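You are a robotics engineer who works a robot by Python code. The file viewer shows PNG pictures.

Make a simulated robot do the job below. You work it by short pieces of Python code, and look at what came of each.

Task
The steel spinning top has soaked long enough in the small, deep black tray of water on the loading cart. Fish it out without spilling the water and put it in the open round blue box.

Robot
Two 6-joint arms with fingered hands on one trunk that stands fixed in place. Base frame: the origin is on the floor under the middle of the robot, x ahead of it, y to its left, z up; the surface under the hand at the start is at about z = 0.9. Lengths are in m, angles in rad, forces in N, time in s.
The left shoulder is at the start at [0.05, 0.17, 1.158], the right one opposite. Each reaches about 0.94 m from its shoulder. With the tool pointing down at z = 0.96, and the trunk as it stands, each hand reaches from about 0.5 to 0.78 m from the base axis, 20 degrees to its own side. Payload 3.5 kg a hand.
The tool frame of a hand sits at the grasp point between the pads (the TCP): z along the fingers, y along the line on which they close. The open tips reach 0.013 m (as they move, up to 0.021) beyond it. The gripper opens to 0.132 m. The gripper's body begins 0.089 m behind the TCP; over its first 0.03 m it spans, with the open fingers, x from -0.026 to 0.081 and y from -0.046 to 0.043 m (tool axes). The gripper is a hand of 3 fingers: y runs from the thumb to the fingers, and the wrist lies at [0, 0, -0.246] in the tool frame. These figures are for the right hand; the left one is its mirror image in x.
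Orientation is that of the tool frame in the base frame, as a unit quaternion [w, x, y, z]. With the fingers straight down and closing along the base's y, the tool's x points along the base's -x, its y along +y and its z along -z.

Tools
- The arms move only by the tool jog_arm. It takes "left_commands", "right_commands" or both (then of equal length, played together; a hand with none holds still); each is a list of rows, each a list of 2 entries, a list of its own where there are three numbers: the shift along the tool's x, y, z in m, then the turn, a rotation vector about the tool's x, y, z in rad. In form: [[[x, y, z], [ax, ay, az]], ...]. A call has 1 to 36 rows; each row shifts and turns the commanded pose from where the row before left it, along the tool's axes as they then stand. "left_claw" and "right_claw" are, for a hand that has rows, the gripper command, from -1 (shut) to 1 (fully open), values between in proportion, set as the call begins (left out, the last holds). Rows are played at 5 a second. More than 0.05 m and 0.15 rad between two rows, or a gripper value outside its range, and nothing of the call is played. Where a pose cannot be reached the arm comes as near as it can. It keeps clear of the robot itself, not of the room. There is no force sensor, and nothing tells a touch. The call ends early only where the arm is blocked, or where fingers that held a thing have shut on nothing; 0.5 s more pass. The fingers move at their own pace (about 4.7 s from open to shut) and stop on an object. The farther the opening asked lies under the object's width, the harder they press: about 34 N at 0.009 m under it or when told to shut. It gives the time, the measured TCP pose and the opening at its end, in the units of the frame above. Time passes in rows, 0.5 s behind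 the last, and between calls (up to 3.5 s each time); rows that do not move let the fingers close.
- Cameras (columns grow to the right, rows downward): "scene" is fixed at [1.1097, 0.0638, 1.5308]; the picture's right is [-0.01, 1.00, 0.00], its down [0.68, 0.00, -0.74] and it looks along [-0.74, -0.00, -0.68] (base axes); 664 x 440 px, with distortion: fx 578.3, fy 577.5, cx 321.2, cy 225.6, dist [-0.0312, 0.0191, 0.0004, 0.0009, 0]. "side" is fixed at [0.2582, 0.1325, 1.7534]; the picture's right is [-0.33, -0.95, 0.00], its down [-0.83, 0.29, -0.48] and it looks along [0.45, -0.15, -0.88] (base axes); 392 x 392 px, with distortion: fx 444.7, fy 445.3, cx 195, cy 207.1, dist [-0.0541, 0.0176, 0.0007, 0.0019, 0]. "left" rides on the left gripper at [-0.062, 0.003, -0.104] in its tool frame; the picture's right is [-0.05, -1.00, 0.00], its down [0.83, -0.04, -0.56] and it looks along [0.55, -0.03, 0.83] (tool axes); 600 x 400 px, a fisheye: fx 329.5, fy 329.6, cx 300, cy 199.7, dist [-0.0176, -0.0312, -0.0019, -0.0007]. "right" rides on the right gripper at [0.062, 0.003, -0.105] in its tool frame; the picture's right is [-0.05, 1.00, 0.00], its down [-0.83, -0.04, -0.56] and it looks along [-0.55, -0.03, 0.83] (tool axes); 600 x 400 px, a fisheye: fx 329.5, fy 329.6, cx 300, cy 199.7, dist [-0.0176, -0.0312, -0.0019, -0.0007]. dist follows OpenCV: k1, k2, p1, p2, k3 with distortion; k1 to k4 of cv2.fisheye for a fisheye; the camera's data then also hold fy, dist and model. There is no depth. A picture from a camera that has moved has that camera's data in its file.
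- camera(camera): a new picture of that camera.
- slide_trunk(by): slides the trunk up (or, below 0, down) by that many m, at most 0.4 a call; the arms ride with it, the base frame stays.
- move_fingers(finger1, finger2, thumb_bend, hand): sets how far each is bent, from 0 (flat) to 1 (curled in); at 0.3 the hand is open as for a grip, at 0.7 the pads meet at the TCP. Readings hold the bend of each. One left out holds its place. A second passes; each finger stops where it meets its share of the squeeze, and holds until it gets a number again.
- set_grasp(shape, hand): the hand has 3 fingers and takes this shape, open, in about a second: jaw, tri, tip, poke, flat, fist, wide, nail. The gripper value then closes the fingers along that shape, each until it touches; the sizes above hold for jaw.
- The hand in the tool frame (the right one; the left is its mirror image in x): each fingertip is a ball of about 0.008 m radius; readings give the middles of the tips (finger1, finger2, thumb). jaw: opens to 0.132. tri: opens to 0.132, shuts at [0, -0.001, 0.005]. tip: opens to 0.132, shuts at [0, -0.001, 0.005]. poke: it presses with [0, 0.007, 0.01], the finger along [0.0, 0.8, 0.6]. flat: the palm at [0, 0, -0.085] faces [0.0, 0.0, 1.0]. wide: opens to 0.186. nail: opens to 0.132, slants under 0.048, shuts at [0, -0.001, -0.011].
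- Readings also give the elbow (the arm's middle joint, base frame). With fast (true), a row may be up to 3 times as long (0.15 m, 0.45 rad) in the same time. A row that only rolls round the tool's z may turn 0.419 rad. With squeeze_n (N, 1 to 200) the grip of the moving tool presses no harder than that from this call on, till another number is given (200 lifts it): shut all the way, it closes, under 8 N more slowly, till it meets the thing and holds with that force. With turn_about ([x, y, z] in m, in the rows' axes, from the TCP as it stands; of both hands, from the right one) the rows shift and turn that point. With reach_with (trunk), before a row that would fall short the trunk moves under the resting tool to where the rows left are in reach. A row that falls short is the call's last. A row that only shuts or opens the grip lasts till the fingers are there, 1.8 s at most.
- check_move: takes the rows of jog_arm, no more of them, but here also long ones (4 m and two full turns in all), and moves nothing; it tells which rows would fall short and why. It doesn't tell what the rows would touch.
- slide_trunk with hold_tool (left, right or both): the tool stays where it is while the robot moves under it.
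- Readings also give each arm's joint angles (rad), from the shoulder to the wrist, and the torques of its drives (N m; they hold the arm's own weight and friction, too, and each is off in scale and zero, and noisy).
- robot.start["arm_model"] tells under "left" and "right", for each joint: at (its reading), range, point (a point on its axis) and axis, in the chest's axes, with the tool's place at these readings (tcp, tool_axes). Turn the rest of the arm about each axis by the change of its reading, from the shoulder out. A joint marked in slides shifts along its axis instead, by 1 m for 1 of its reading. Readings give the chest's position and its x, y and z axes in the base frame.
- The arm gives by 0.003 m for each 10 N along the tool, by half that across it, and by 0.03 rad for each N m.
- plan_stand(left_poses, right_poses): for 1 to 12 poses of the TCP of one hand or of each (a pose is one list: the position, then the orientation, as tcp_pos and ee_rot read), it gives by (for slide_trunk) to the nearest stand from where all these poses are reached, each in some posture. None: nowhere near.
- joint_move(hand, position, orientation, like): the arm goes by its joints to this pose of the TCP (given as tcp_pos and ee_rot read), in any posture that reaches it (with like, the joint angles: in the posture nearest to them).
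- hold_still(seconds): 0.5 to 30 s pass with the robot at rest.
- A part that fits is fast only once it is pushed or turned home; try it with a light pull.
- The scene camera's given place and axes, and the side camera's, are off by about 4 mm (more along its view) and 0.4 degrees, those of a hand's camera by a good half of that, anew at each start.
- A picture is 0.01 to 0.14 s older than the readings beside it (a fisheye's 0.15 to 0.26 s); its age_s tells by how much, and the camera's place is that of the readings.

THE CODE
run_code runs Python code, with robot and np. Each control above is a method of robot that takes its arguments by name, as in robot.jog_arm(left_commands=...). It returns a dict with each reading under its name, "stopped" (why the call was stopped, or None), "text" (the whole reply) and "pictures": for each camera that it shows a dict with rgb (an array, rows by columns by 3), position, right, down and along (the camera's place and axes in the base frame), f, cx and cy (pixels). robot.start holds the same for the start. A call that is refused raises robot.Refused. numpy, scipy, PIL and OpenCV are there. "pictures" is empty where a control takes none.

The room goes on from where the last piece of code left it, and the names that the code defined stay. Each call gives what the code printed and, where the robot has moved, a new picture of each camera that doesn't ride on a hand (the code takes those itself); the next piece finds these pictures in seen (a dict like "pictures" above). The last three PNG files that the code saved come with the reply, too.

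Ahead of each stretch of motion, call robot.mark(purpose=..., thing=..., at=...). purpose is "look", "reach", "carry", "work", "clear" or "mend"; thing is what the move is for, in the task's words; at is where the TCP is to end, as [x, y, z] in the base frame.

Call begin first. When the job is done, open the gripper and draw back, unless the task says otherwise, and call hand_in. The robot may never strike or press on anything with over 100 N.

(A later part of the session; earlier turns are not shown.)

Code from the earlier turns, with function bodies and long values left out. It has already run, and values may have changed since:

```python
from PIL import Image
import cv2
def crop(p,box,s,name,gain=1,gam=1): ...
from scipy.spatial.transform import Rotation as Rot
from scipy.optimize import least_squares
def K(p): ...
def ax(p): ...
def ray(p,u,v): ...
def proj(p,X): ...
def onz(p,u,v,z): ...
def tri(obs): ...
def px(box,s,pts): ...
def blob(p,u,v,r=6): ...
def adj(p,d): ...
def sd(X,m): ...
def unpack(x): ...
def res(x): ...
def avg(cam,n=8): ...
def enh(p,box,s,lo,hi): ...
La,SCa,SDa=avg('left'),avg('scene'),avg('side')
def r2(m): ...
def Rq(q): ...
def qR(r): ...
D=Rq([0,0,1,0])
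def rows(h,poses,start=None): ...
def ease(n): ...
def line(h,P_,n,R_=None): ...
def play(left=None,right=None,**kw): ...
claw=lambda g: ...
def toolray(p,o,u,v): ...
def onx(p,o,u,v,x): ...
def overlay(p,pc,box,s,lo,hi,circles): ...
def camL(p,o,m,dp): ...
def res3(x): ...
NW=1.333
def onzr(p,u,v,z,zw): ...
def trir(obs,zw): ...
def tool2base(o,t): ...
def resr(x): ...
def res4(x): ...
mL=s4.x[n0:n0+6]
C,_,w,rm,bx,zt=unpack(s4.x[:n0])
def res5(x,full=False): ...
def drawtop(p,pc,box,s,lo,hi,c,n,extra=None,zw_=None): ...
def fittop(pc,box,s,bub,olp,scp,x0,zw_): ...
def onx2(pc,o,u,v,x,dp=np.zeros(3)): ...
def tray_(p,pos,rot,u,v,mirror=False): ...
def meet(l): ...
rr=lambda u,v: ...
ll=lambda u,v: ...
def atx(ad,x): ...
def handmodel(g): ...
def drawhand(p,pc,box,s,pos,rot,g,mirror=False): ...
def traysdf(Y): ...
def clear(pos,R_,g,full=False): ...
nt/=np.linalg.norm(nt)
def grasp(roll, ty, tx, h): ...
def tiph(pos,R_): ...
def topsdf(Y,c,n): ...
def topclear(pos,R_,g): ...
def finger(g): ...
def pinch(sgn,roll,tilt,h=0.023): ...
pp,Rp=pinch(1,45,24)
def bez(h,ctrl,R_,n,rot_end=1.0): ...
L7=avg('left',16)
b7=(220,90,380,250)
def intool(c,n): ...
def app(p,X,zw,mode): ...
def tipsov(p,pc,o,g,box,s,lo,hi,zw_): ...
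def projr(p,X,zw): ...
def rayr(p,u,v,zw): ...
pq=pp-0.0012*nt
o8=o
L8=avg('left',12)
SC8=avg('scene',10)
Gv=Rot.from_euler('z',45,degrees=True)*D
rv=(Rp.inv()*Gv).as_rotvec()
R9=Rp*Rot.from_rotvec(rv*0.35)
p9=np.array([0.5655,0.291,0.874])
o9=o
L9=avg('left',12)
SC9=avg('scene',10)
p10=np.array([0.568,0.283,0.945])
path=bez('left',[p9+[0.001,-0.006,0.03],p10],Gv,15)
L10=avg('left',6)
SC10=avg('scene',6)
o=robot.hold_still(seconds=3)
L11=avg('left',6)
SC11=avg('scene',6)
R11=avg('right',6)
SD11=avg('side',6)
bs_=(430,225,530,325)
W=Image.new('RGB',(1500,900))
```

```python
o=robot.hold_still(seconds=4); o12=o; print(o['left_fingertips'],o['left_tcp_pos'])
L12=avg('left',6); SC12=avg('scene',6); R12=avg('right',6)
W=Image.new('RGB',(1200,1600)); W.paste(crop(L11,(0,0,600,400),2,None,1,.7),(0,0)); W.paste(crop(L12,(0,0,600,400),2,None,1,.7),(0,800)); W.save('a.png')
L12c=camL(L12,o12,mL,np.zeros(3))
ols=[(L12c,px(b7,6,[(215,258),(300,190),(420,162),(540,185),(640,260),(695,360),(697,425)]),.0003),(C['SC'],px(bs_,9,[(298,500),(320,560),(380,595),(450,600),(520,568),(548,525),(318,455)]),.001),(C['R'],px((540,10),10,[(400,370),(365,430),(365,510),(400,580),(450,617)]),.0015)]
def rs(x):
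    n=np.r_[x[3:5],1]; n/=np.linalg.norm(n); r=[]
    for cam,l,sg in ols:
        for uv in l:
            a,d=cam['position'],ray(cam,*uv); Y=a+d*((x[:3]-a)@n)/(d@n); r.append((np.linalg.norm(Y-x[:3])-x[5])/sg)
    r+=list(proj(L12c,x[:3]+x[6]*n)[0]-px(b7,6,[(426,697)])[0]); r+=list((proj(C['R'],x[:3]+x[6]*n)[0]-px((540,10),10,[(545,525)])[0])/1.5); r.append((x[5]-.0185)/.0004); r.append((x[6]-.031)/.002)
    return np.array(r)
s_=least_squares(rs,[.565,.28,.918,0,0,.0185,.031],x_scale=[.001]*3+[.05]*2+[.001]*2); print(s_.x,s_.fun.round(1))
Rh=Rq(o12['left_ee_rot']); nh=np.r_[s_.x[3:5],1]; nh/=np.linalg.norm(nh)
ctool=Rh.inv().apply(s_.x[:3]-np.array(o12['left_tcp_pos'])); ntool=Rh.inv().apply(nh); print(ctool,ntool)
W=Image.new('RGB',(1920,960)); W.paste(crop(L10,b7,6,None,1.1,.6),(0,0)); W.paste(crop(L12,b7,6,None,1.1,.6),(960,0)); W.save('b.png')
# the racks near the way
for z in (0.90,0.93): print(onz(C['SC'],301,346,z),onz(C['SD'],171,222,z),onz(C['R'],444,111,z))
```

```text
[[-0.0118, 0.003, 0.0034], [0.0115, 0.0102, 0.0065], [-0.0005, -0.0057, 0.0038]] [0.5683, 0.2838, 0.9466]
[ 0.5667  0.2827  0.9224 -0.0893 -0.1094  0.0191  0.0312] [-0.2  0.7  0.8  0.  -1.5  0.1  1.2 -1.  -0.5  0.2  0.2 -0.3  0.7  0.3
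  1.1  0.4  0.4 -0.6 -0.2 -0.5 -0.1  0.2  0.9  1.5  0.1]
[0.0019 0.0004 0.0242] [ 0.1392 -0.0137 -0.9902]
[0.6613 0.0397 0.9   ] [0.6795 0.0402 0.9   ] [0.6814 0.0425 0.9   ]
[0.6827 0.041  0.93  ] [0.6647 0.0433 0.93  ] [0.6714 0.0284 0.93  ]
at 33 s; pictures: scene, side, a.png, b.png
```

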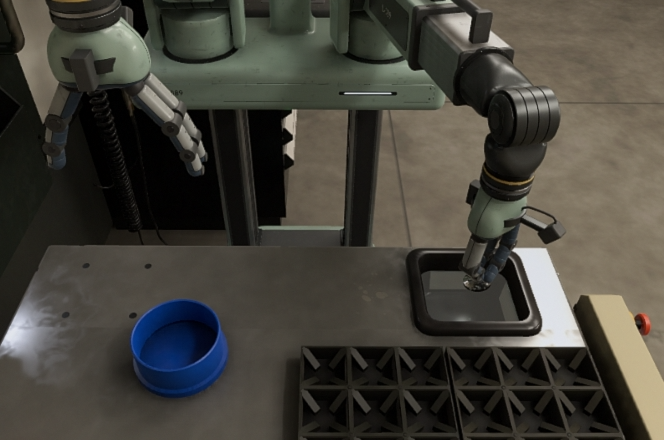

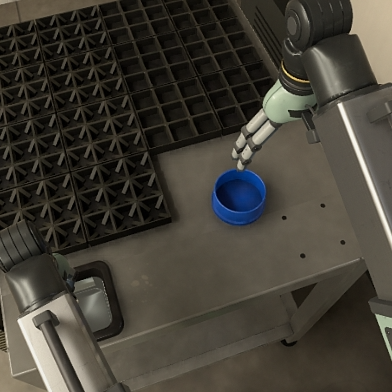

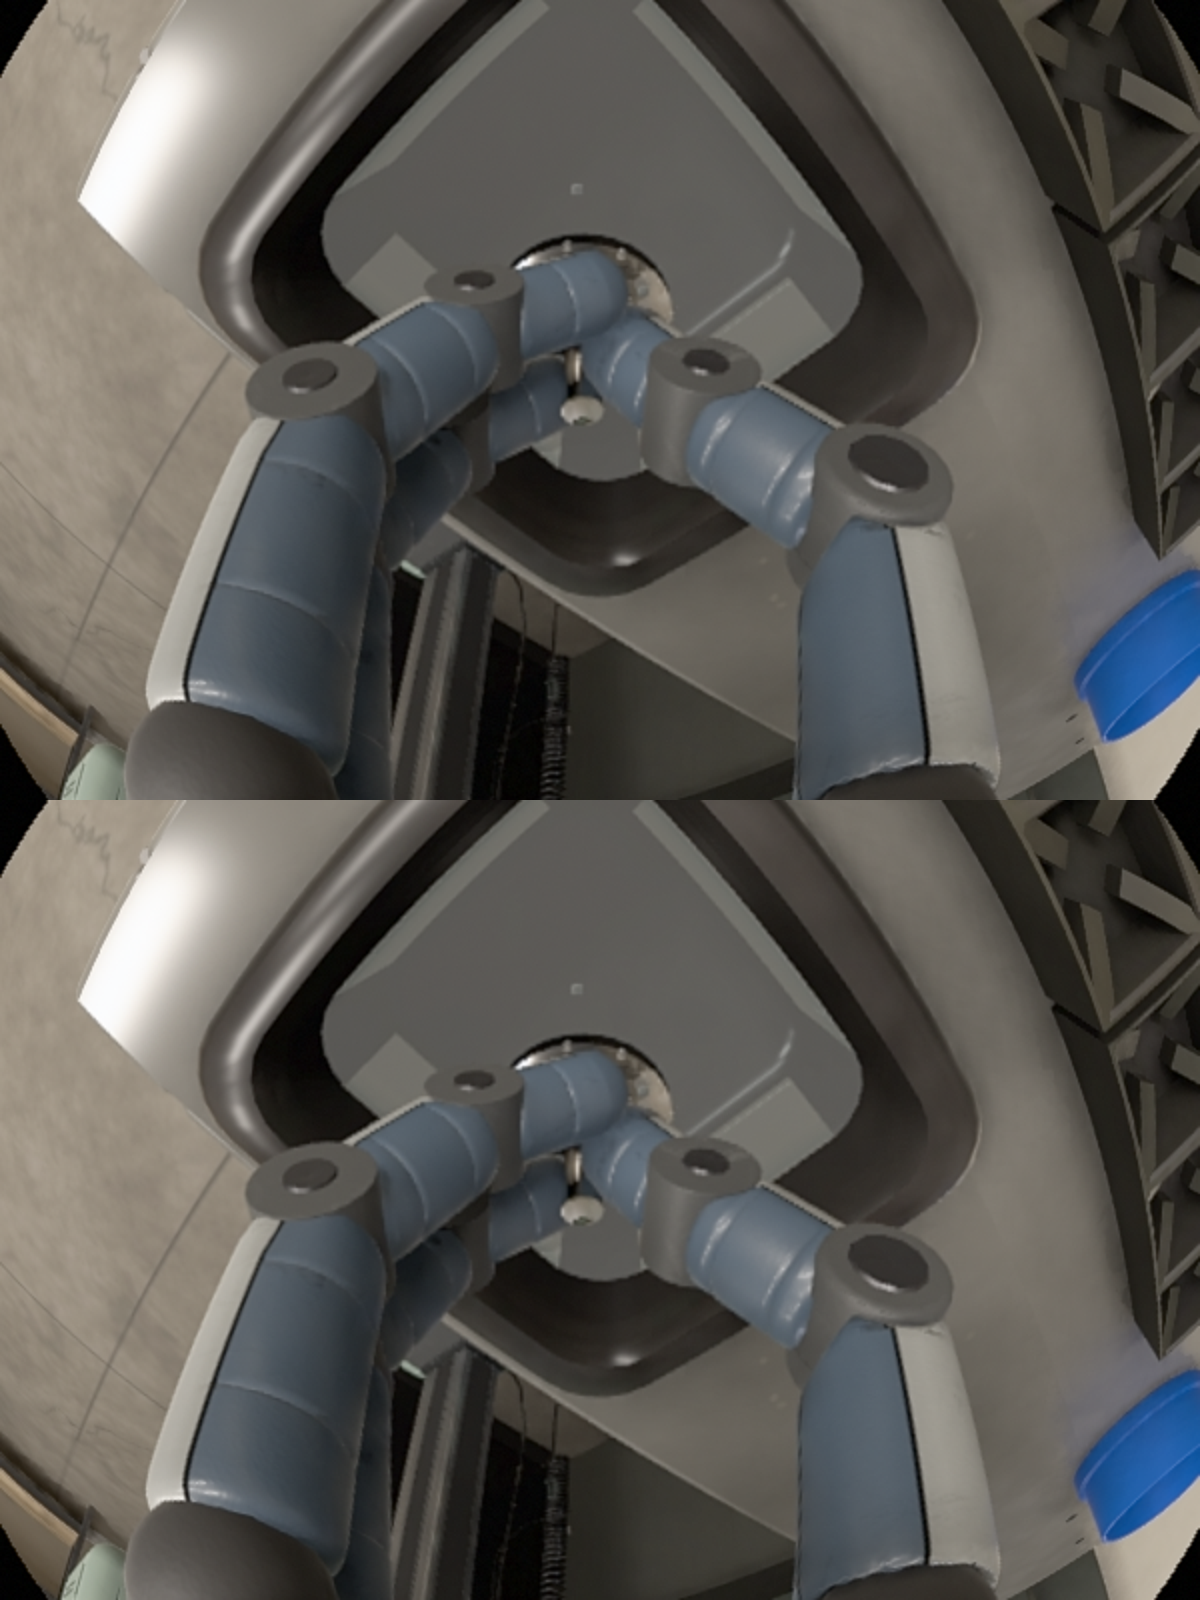

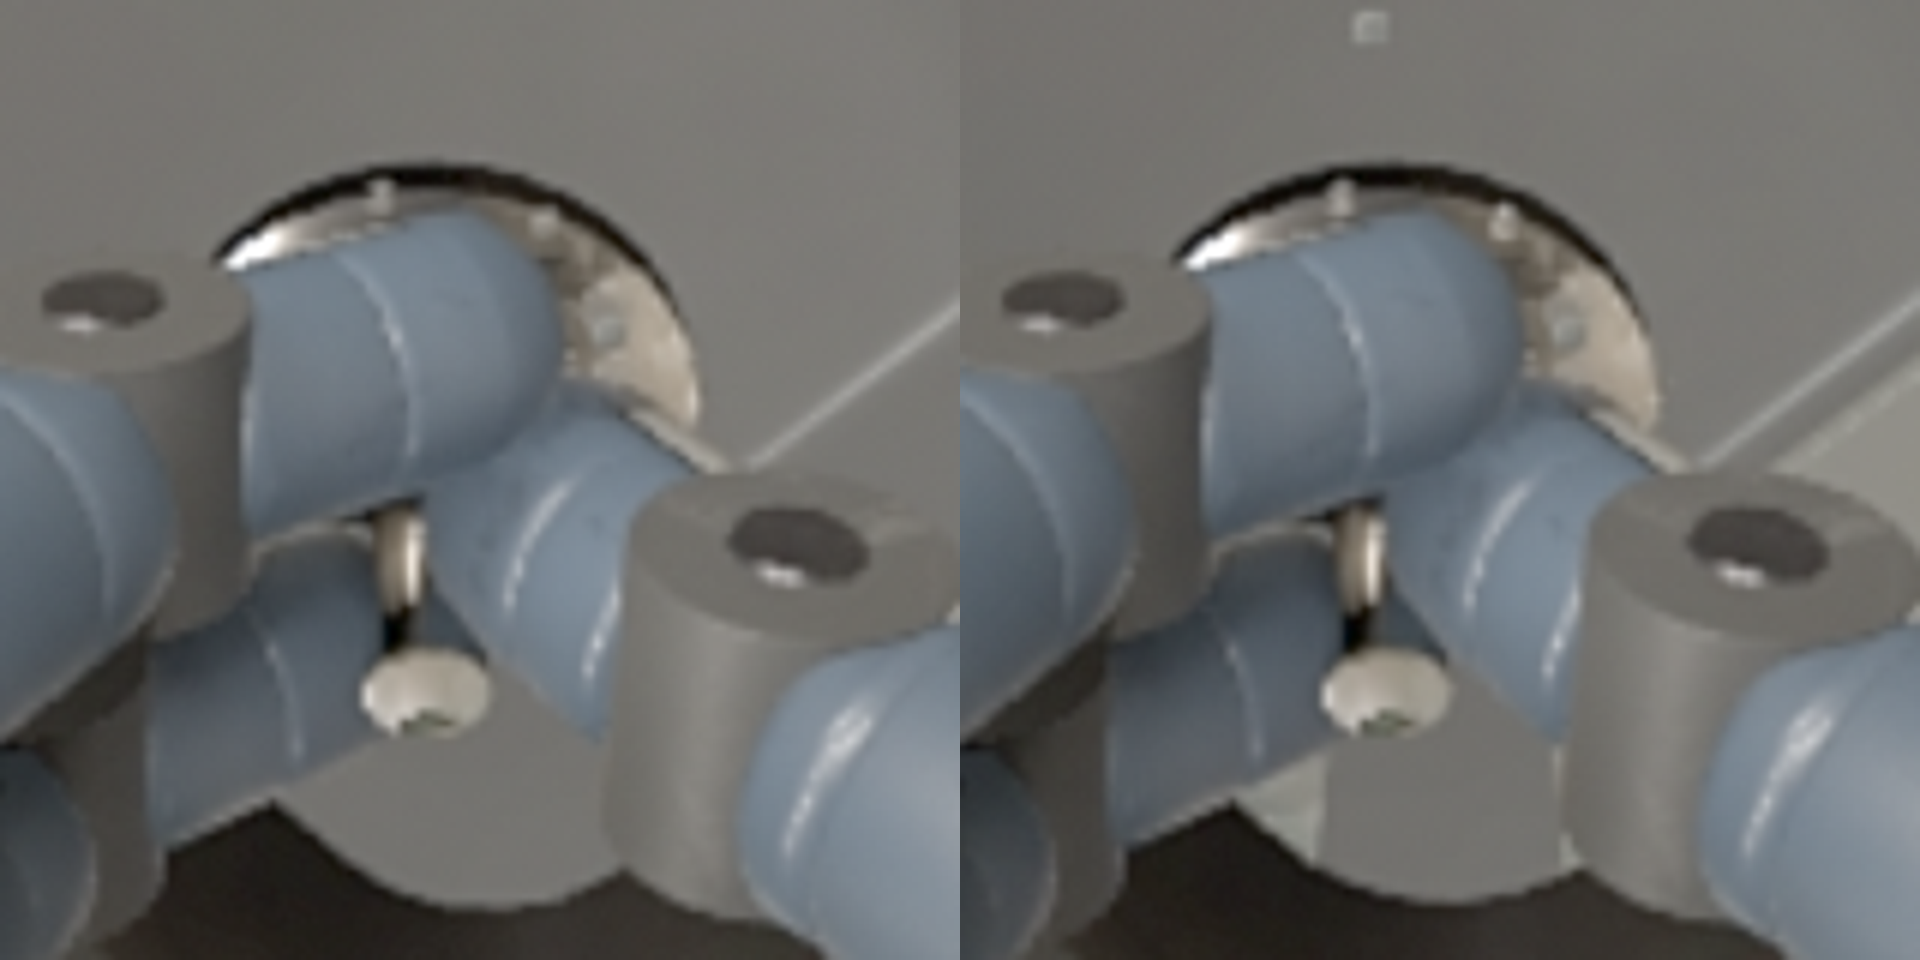

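```python
from scipy.interpolate import BSpline
Gb=Rot.from_euler('z',12,degrees=True)*D
pb=np.array([0.679,-0.112,0.955])
def spl(ctrl,n,prof=None):
    c=np.array(ctrl,float); k=3; t=np.r_[np.zeros(k),np.linspace(0,1,len(c)-k+1),np.ones(k)]
    return BSpline(t,c,k)(ease(n) if prof is None else prof)
n=36
tt=np.arange(1,n+1)/n
ctrl=[p10,p10+[0,0,0.05],p10+[0.003,-0.04,0.08],[0.605,0.09,1.035],[0.665,-0.085,1.03],[0.677,-0.111,1.005],[0.679,-0.112,0.975],pb]
Ps=spl(ctrl,n,0.8*ease(n)+0.2*tt)
rv=(Gv.inv()*Gb).as_rotvec(); fr=np.clip((p10[1]-Ps[:,1])/(p10[1]-pb[1]),0,1)
lpath=[(p_,Gv*Rot.from_rotvec(rv*f)) for p_,f in zip(Ps,fr)]
rpath=line('right',[0.612,-0.27,1.1705],16); rpath+=[rpath[-1]]*(n-16)
for p_,q in zip(Ps,np.r_[[p10],Ps[:-1]]): print(p_,round(float(np.linalg.norm(p_-q)),4),round(float(np.linalg.norm(p_[:2]-bx[:2])),3))
print(robot.check_move(left_commands=rows('left',lpath),right_commands=rows('right',rpath))['text'])
```

```text
[0.568  0.2829 0.9504] 0.0054 0.412
[0.568  0.2825 0.9578] 0.0075 0.411
[0.5681 0.2814 0.9667] 0.0089 0.41
[0.5683 0.2794 0.9762] 0.0098 0.408
[0.5687 0.2759 0.9858] 0.0102 0.405
[0.5693 0.2706 0.9948] 0.0105 0.399
[0.5703 0.2631 1.0029] 0.0111 0.392
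[0.5717 0.253  1.0098] 0.0123 0.382
[0.5737 0.2401 1.0154] 0.0143 0.369
[0.5766 0.224  1.02  ] 0.017 0.353
[0.5803 0.2047 1.0239] 0.02 0.333
[0.585  0.1823 1.0271] 0.0232 0.31
[0.5908 0.1569 1.0295] 0.0261 0.284
[0.5977 0.1291 1.0312] 0.0288 0.256
[0.6057 0.0992 1.0323] 0.031 0.225
[0.6148 0.0678 1.0327] 0.0327 0.192
[0.6246 0.036  1.0325] 0.0333 0.159
[0.6345 0.0051 1.0318] 0.0324 0.127
[ 0.6441 -0.0233  1.0303] 0.03 0.097
[ 0.6527 -0.048   1.0282] 0.0262 0.071
[ 0.6597 -0.0676  1.0254] 0.0211 0.05
[ 0.665  -0.0821  1.022 ] 0.0158 0.034
[ 0.6689 -0.0922  1.0179] 0.0116 0.024
[ 0.6718 -0.0991  1.0133] 0.0087 0.016
[ 0.6738 -0.1036  1.0082] 0.007 0.011
[ 0.6753 -0.1065  1.0028] 0.0063 0.008
[ 0.6764 -0.1085  0.9971] 0.0061 0.006
[ 0.6772 -0.1098  0.9913] 0.006 0.004
[ 0.6779 -0.1107  0.9855] 0.0059 0.003
[ 0.6783 -0.1113  0.9797] 0.0058 0.002
[ 0.6786 -0.1117  0.9742] 0.0056 0.002
[ 0.6788 -0.1119  0.969 ] 0.0052 0.002
[ 0.6789 -0.1119  0.9643] 0.0047 0.002
[ 0.679  -0.112   0.9603] 0.004 0.002
[ 0.679  -0.112   0.9572] 0.0032 0.002
[ 0.679 -0.112  0.955] 0.0022 0.002
every row is in reach
left fingertips at the last pose, as now bent (base frame): [[0.691, -0.107, 0.952], [0.666, -0.105, 0.95], [0.681, -0.118, 0.952]]
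right fingertips at the last pose, as now bent (base frame): [[0.599, -0.197, 1.167], [0.623, -0.197, 1.167], [0.611, -0.346, 1.168]]
at 33 s; pictures: scene, side
```

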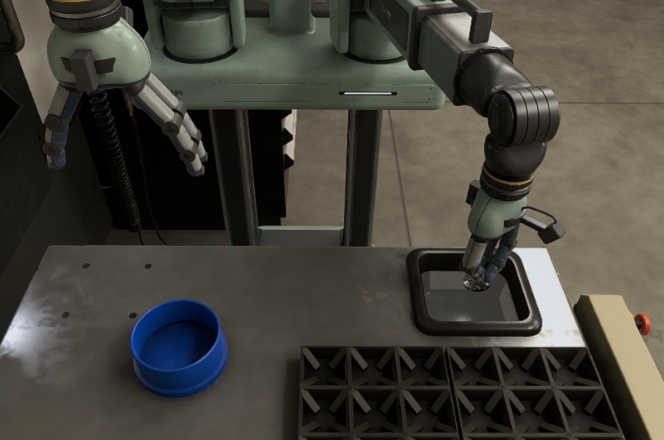

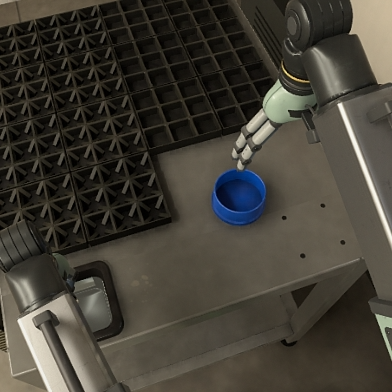

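```python
robot.mark(purpose='carry',thing='steel spinning top',at=pb.tolist())
o=play(lpath[:25],rpath[:25]); o13=o
L13=avg('left',4); crop(L13,(0,0,600,400),2,'a.png',1,.7)
SC13=avg('scene',4); im=np.array(crop(SC13,(90,200,260,410),5,None,1.1,.6))
t=np.linspace(0,2*np.pi,40)
for a,b in (proj(C['SC'],np.c_[bx[0]+bx[3]*np.cos(t),bx[1]+bx[3]*np.sin(t),np.full(40,bx[2])])+.5-(90,200))*5: cv2.circle(im,(int(a),int(b)),2,(255,0,0),-1)
Image.fromarray(im).save('b.png')
```

```text
stopped None
time: 38.8
left_tcp_pos: [0.6755, -0.1031, 1.0083]
left_ee_rot: [0.002, -0.113, 0.994, -0.001]
left_finger_gap: 0.0
left_shape: tip
left_bend: [0.72, 0.69, 0.7]
left_fingertips: [[-0.0118, 0.003, 0.0034], [0.0115, 0.0102, 0.0065], [-0.0005, -0.0057, 0.0038]]
left_joint angles: [-0.412, 1.714, 0.0, 0.267, 0.002, -1.71, 2.206]
left_joint torques: [0.17, 20.95, -0.24, 2.27, 0.04, -0.13, 0.03]
left_elbow: [0.5831, -0.0637, 1.2404]
right_tcp_pos: [0.6105, -0.2702, 1.1725]
right_ee_rot: [-0.001, -0.001, 1.0, 0.0]
right_finger_gap: 0.1319
right_shape: jaw
right_bend: [0.3, 0.3, 0.3]
right_fingertips: [[0.0124, 0.0737, 0.0051], [-0.0124, 0.0741, 0.0048], [0.0004, -0.0755, 0.005]]
right_joint angles: [0.176, 2.0, 0.0, 0.206, 0.0, -2.0, -1.747]
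right_joint torques: [-0.16, 14.26, -0.02, 10.5, 0.03, -0.13, -0.04]
right_elbow: [0.5204, -0.2525, 1.3742]
left joints allow a turn about the tool's z of: [5.061, -0.698]
right joints allow a turn about the tool's z of: [4.712, -1.222]
trunk travel left (down, up): [-0.643, 0.067]
chest position: [0.001, -0.0006, 1.1581]
chest axes: [[1.0, 0.0, -0.0004], [0.0, 1.0, 0.0004], [0.0004, -0.0004, 1.0]]
at 39 s; pictures: scene, side, a.png, b.png
```

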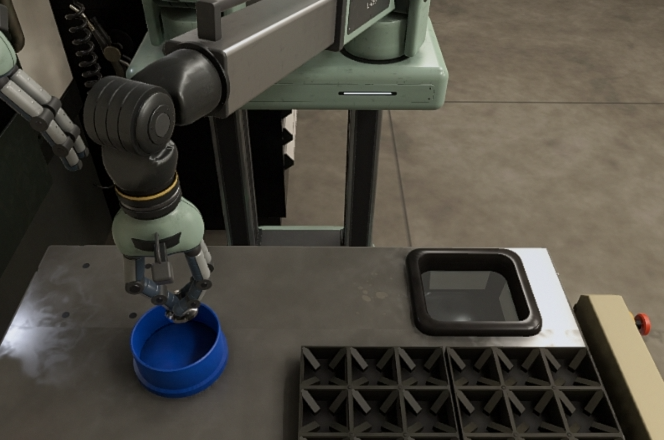

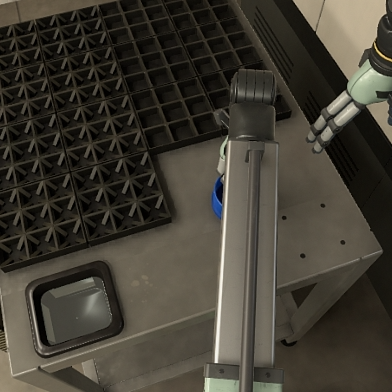

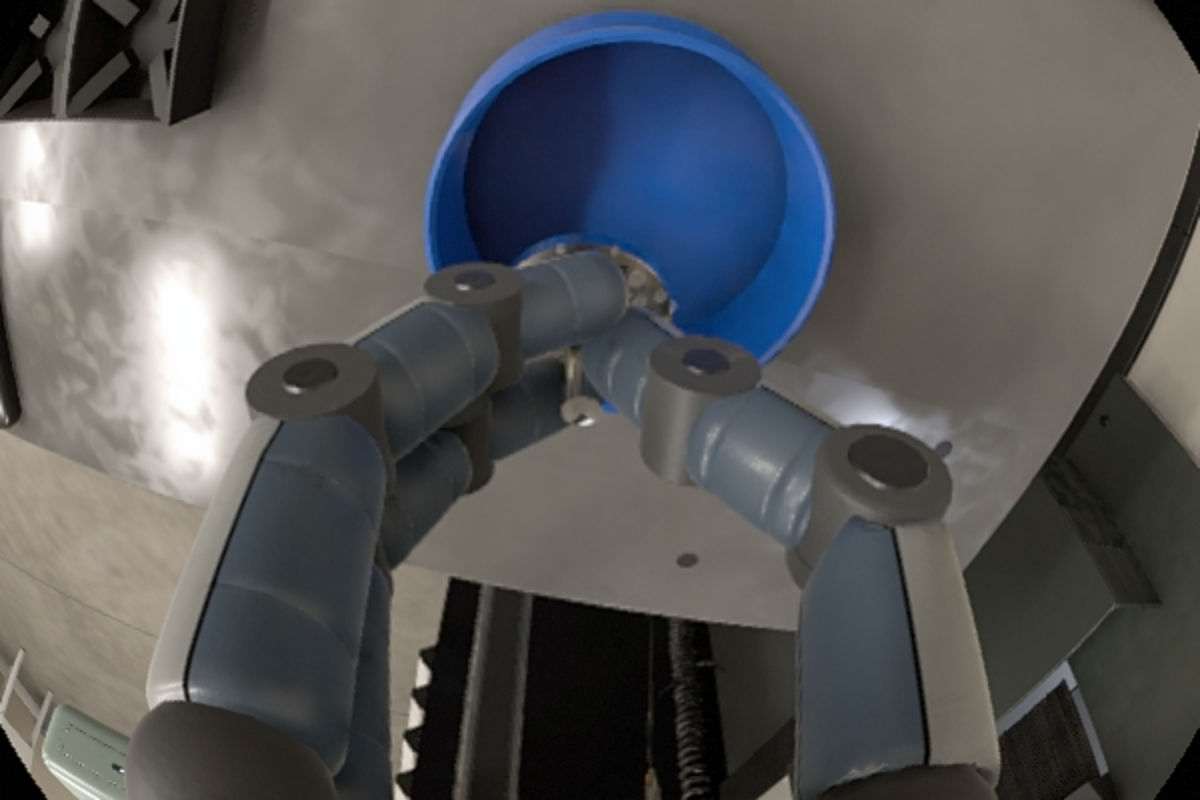

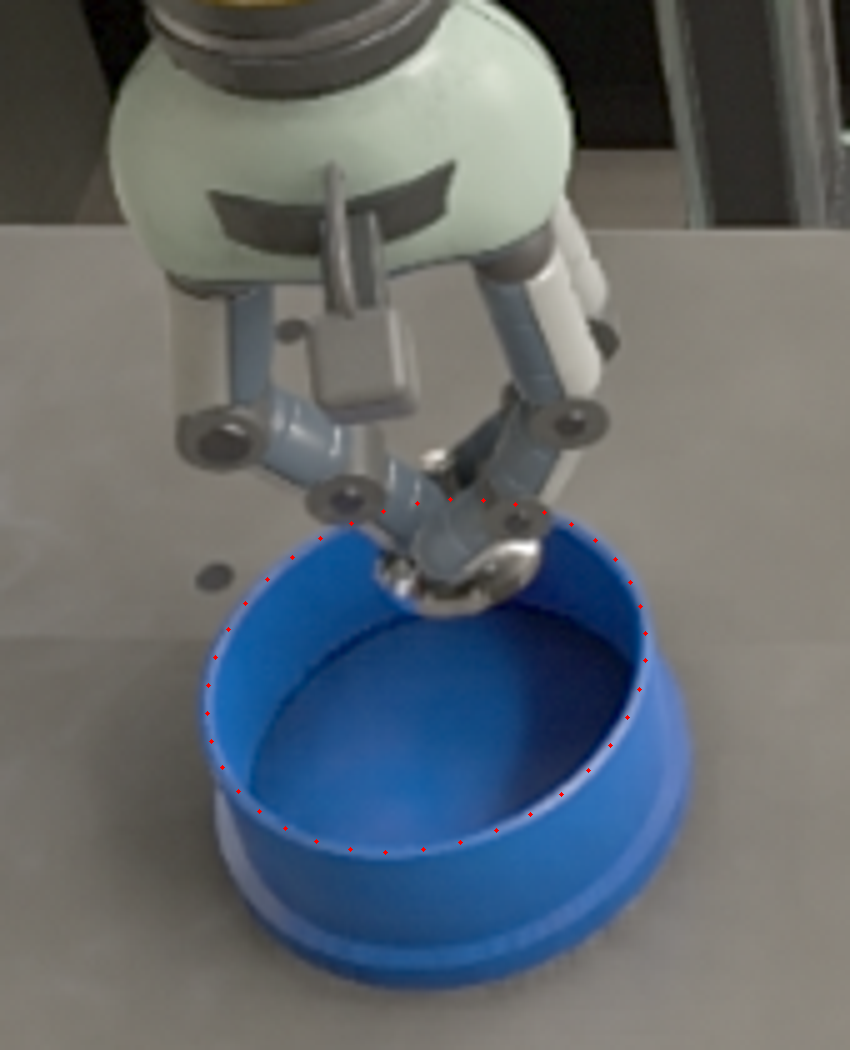

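```python
robot.mark(purpose='carry',thing='steel spinning top',at=pb.tolist())
o=play(bez('left',[pb+[0,0,0.03],pb],Gb,11)); o14=o
L14=avg('left',4)
W=Image.new('RGB',(1920,960)); W.paste(crop(L13,b7,6,None,1.1,.6),(0,0)); W.paste(crop(L14,b7,6,None,1.1,.6),(960,0)); W.save('a.png')
SC14=avg('scene',4); crop(SC14,(110,260,250,410),6,'b.png',1.1,.6)
```

```text
stopped None
time: 41.5
left_tcp_pos: [0.6801, -0.1117, 0.9557]
left_ee_rot: [-0.001, -0.103, 0.995, 0.0]
left_finger_gap: 0.0
left_shape: tip
left_bend: [0.72, 0.69, 0.7]
left_fingertips: [[-0.0118, 0.003, 0.0034], [0.0115, 0.0102, 0.0065], [-0.0005, -0.0057, 0.0038]]
left_joint angles: [-0.421, 1.635, 0.0, 0.271, 0.0, -1.635, 2.197]
left_joint torques: [0.15, 20.07, -0.35, 0.93, -0.01, -0.05, 0.03]
left_elbow: [0.5883, -0.0685, 1.1979]
left joints allow a turn about the tool's z of: [5.061, -0.698]
trunk travel left (down, up): [-0.643, 0.067]
chest position: [0.0011, -0.0006, 1.1581]
chest axes: [[1.0, 0.0, -0.0004], [0.0, 1.0, 0.0004], [0.0004, -0.0004, 1.0]]
at 42 s; pictures: scene, side, a.png, b.png
```

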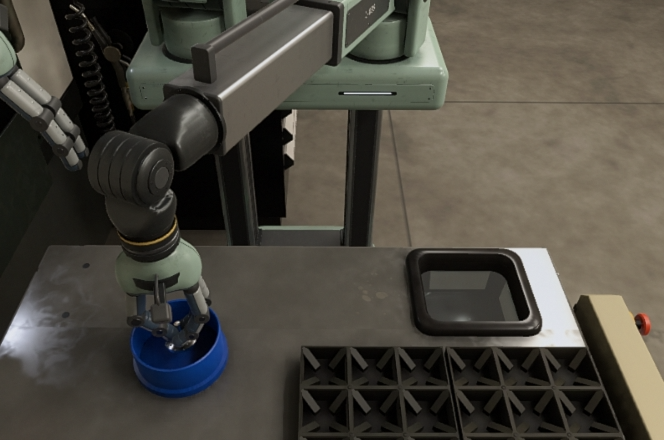

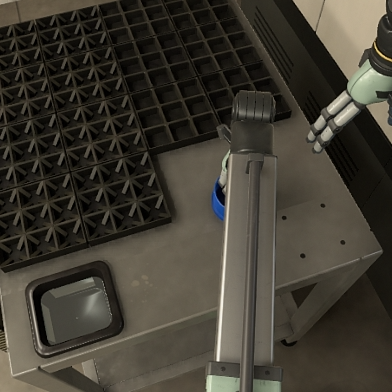

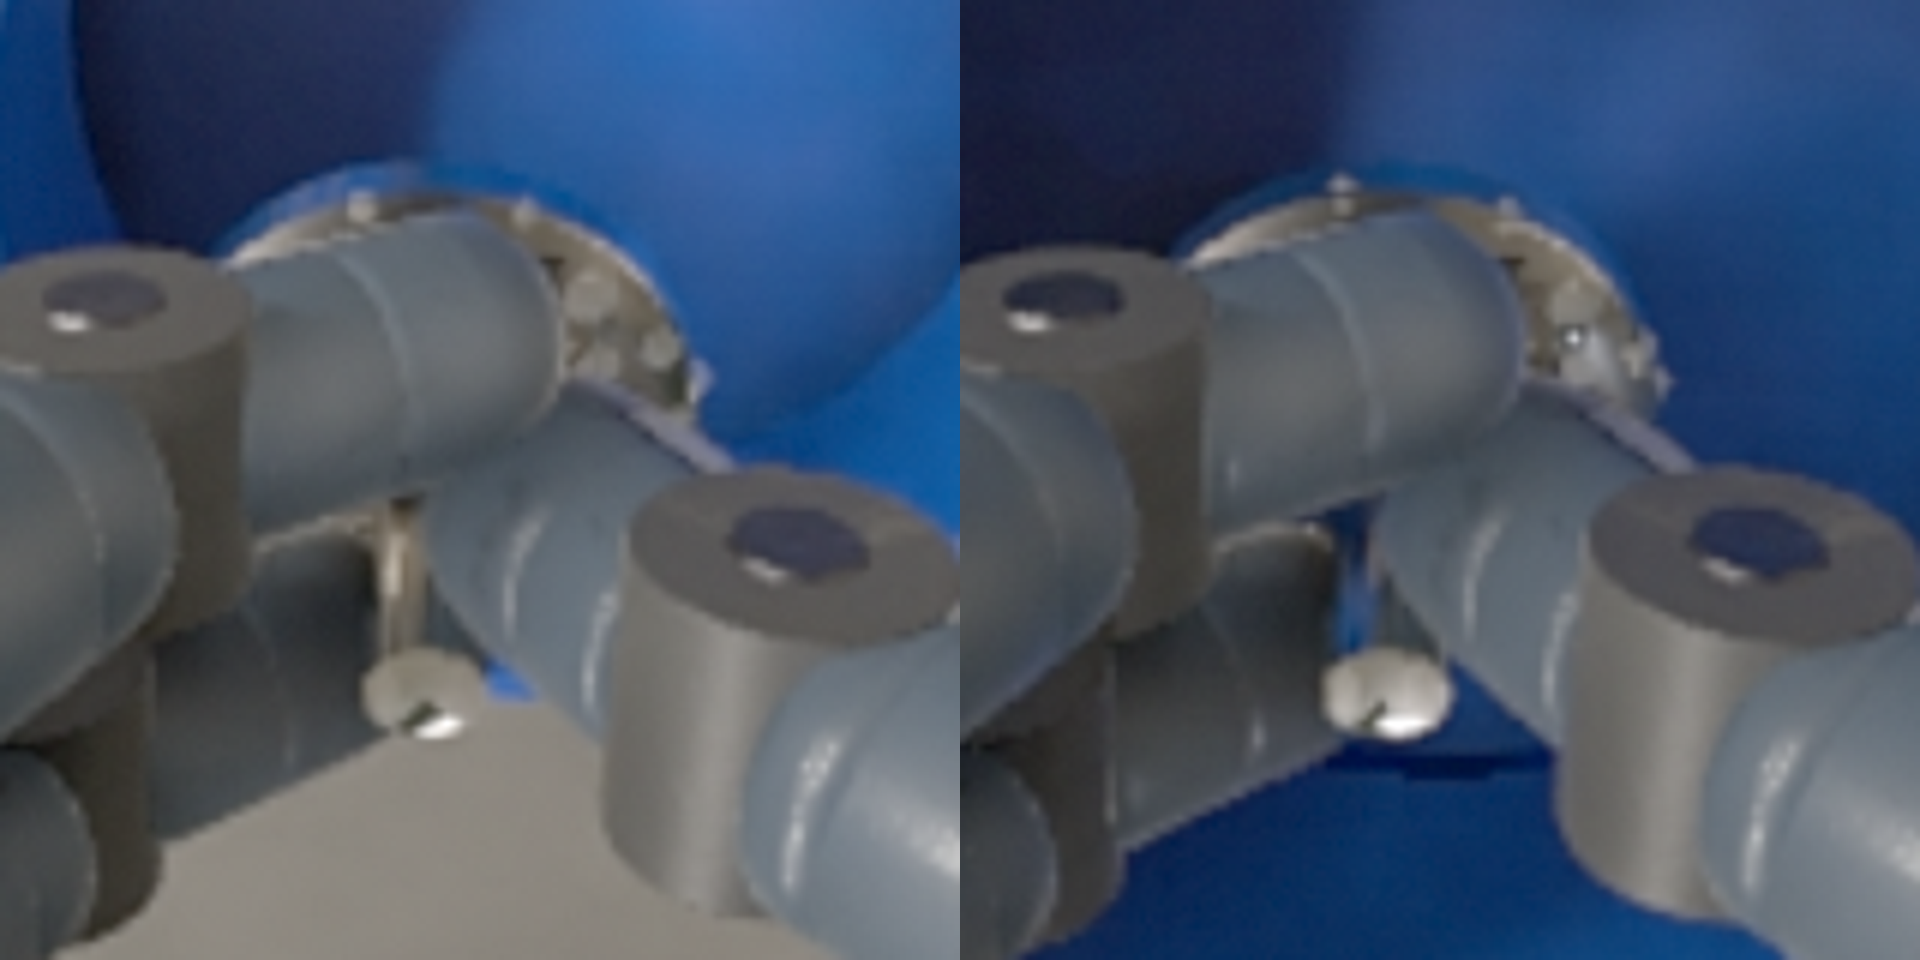

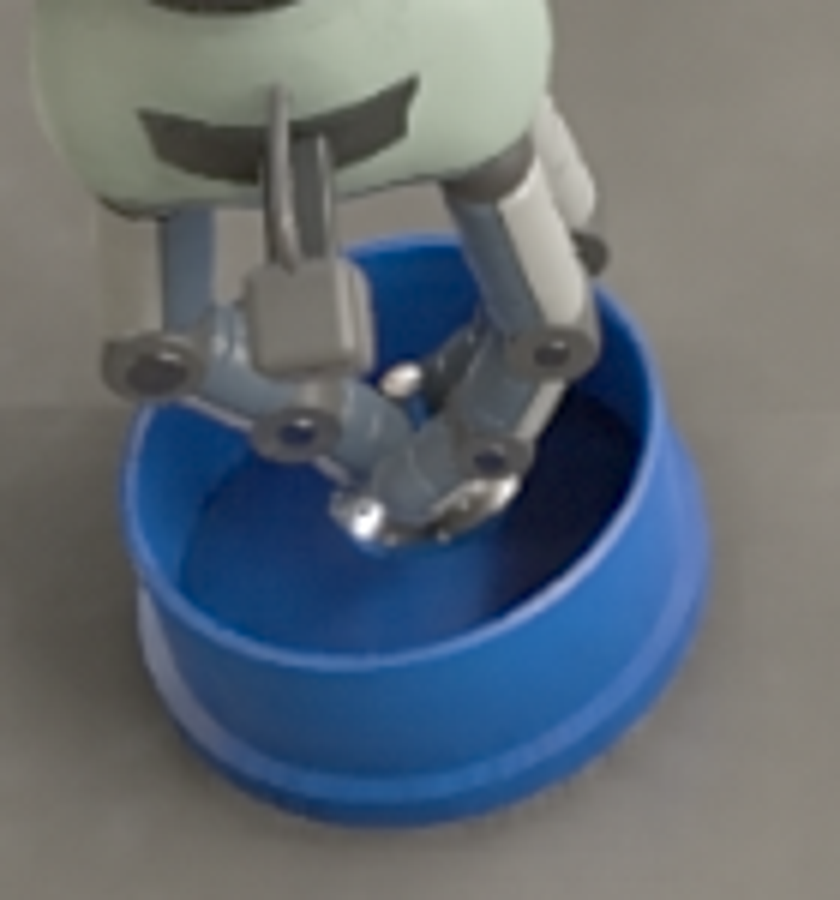

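```python
pr=pb-[0,0,0.003]
robot.mark(purpose='carry',thing='steel spinning top',at=pr.tolist())
o=play(line('left',pr,3))
L15=avg('left',2)
pe=np.array([0.615,0.03,1.085])
robot.mark(purpose='clear',thing='steel spinning top',at=pe.tolist())
path=[(pr,Gb)]*7+bez('left',[pr+[-0.002,0.001,0.07],[0.655,-0.075,1.075],pe],Gb,17)
print(robot.check_move(left_commands=rows('left',path))['text'].split('\n')[0])
o=play(path,left_claw=claw(0.055)); o16=o
L16=avg('left',4); crop(L16,(0,0,600,400),2,'a.png',1,.7)
SC16=avg('scene',4); crop(SC16,(110,280,250,410),6,'b.png',1.1,.6)
W=Image.new('RGB',(1920,960)); W.paste(crop(L14,b7,6,None,1.1,.6),(0,0)); W.paste(crop(L15,b7,6,None,1.1,.6),(960,0)); W.save('c.png')
```

```text
stopped None
time: 42.3
left_tcp_pos: [0.6802, -0.1111, 0.9529]
left_ee_rot: [-0.001, -0.103, 0.995, 0.0]
left_finger_gap: 0.0
left_shape: tip
left_bend: [0.72, 0.69, 0.7]
left_fingertips: [[-0.0118, 0.003, 0.0034], [0.0115, 0.0102, 0.0065], [-0.0005, -0.0057, 0.0038]]
left_joint angles: [-0.421, 1.632, 0.0, 0.271, 0.0, -1.632, 2.197]
left_joint torques: [-0.33, 20.1, -0.24, 0.55, 0.03, 0.03, 0.08]
left_elbow: [0.5866, -0.0695, 1.1949]
left joints allow a turn about the tool's z of: [5.061, -0.698]
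trunk travel left (down, up): [-0.643, 0.067]
chest position: [0.0011, -0.0006, 1.1581]
chest axes: [[1.0, 0.0, -0.0004], [0.0, 1.0, 0.0004], [0.0004, -0.0004, 1.0]]
every row is in reach
stopped None
time: 48.5
left_tcp_pos: [0.6151, 0.0304, 1.0864]
left_ee_rot: [-0.001, -0.103, 0.995, -0.001]
left_finger_gap: 0.055
left_shape: tip
left_bend: [0.54, 0.53, 0.53]
left_fingertips: [[-0.0115, 0.0354, 0.0058], [0.0116, 0.0366, 0.005], [-0.0002, -0.037, 0.0043]]
left_joint angles: [-0.241, 1.862, 0.0, 0.187, 0.002, -1.861, 2.019]
left_joint torques: [0.14, 16.33, -0.16, 6.04, -0.05, -0.12, 0.02]
left_elbow: [0.5215, 0.0535, 1.3053]
left joints allow a turn about the tool's z of: [4.887, -0.873]
trunk travel left (down, up): [-0.643, 0.067]
chest position: [0.0009, -0.0004, 1.1581]
chest axes: [[1.0, 0.0, -0.0003], [0.0, 1.0, 0.0002], [0.0003, -0.0002, 1.0]]
at 49 s; pictures: scene, side, a.png, b.png, c.png
```

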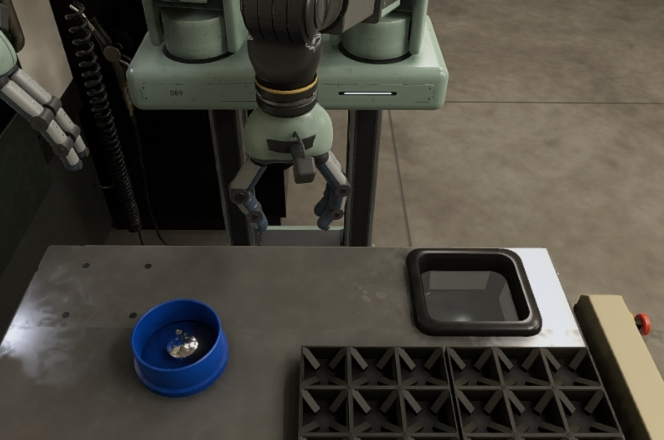

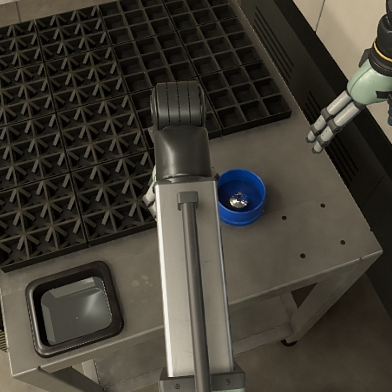

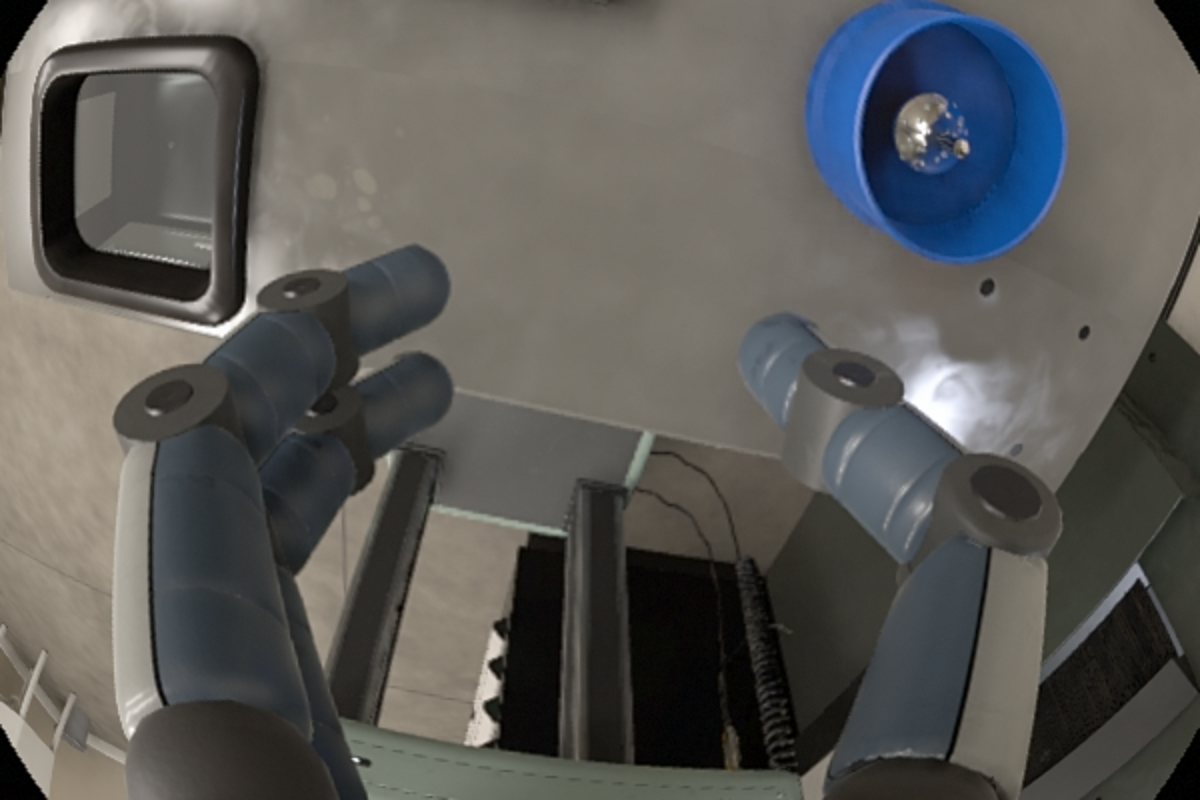

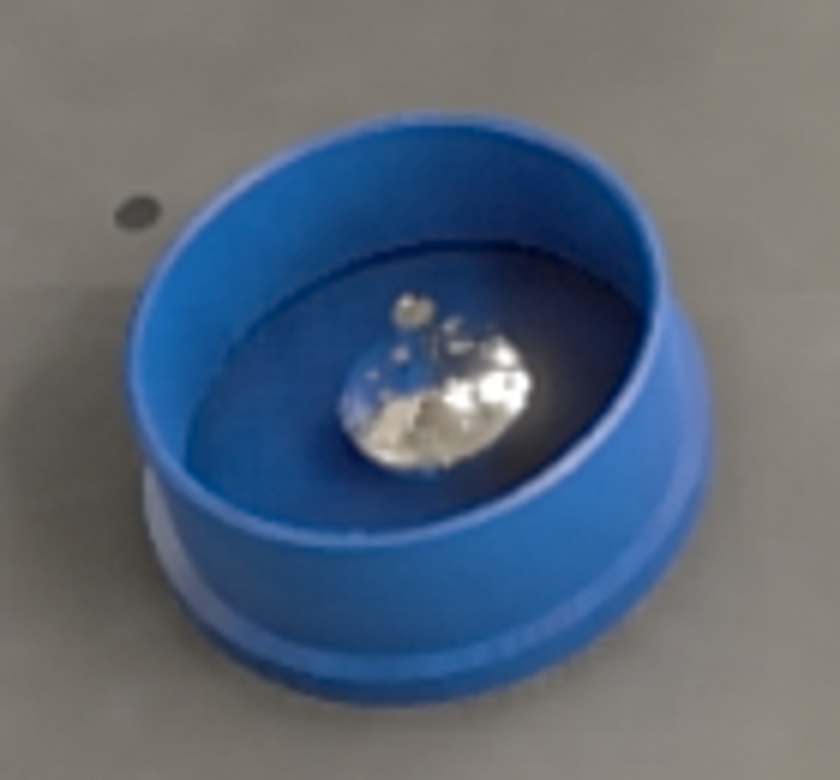

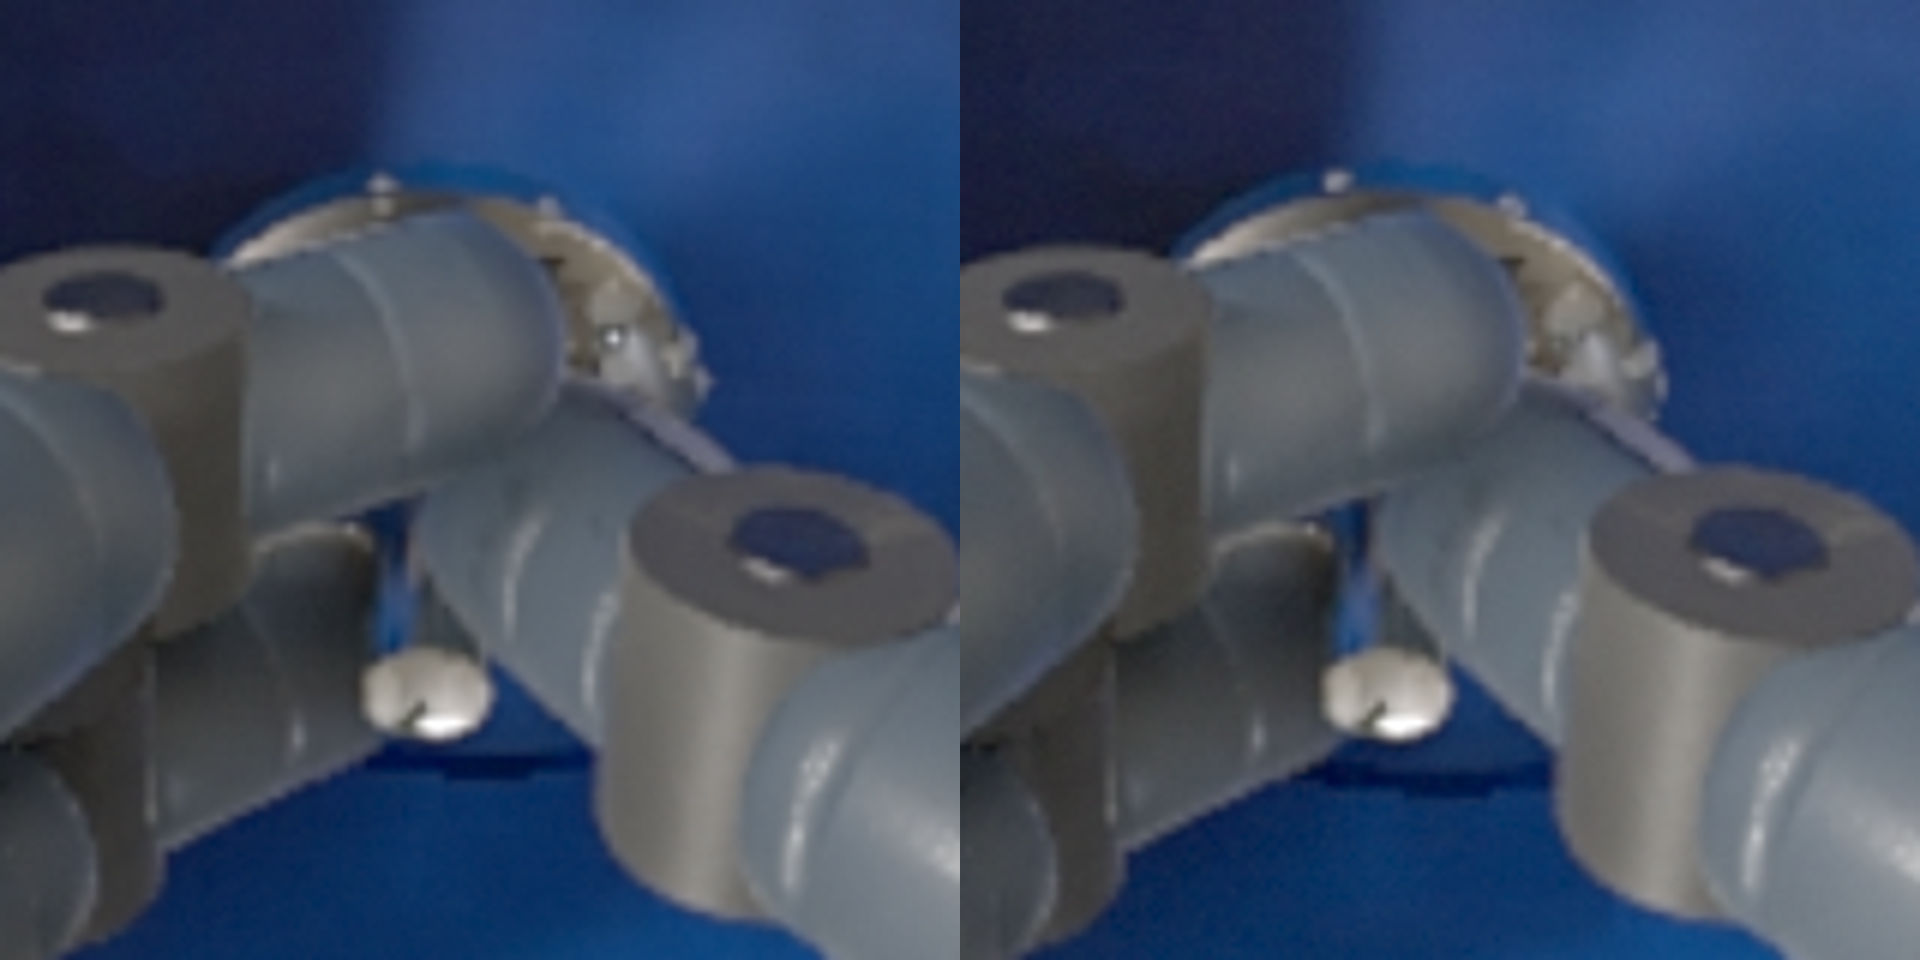

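```python
robot.hold_still(seconds=1.5)
SC17=avg('scene',8); SD17=avg('side',8); L17=avg('left',4)
print('top change',np.abs(L17['rgb']-L16['rgb'])[40:95,440:495].mean())
g=np.median(SC17['rgb'][250:340,240:400])/np.median(SCa['rgb'][250:340,240:400])
d=np.clip(128+5*(SC17['rgb']/g-SCa['rgb']),0,255).astype(np.uint8)
Image.fromarray(d[220:]).resize((664*3,220*3),Image.BICUBIC).save('a.png')
W=Image.new('RGB',(1700,600)); W.paste(crop(SCa,(390,230,560,350),5,None,1,.6),(0,0)); W.paste(crop(SC17,(390,230,560,350),5,None,1,.6),(850,0)); W.save('b.png')
L17c=camL(L17,o16,mL,np.zeros(3))
print('disc',tri([(L17c,930/2-.5,133/2-.5),(C['SC'],110+436/6-.5,280+400/6-.5)]),'stem end',tri([(L17c,961/2-.5,149/2-.5),(C['SC'],110+412/6-.5,280+308/6-.5)]),bx)
```

```text
top change 15.452011019283747
disc (array([ 0.6748, -0.1103,  0.9154]), [array([1.1, 0.9]), array([0.9, 0.6])]) stem end (array([ 0.6744, -0.1101,  0.9466]), [array([1.4, 1.4]), array([1.1, 0.8])]) [ 0.68   -0.1131  0.9518  0.0531]
at 50 s; pictures: scene, side, a.png, b.png
```

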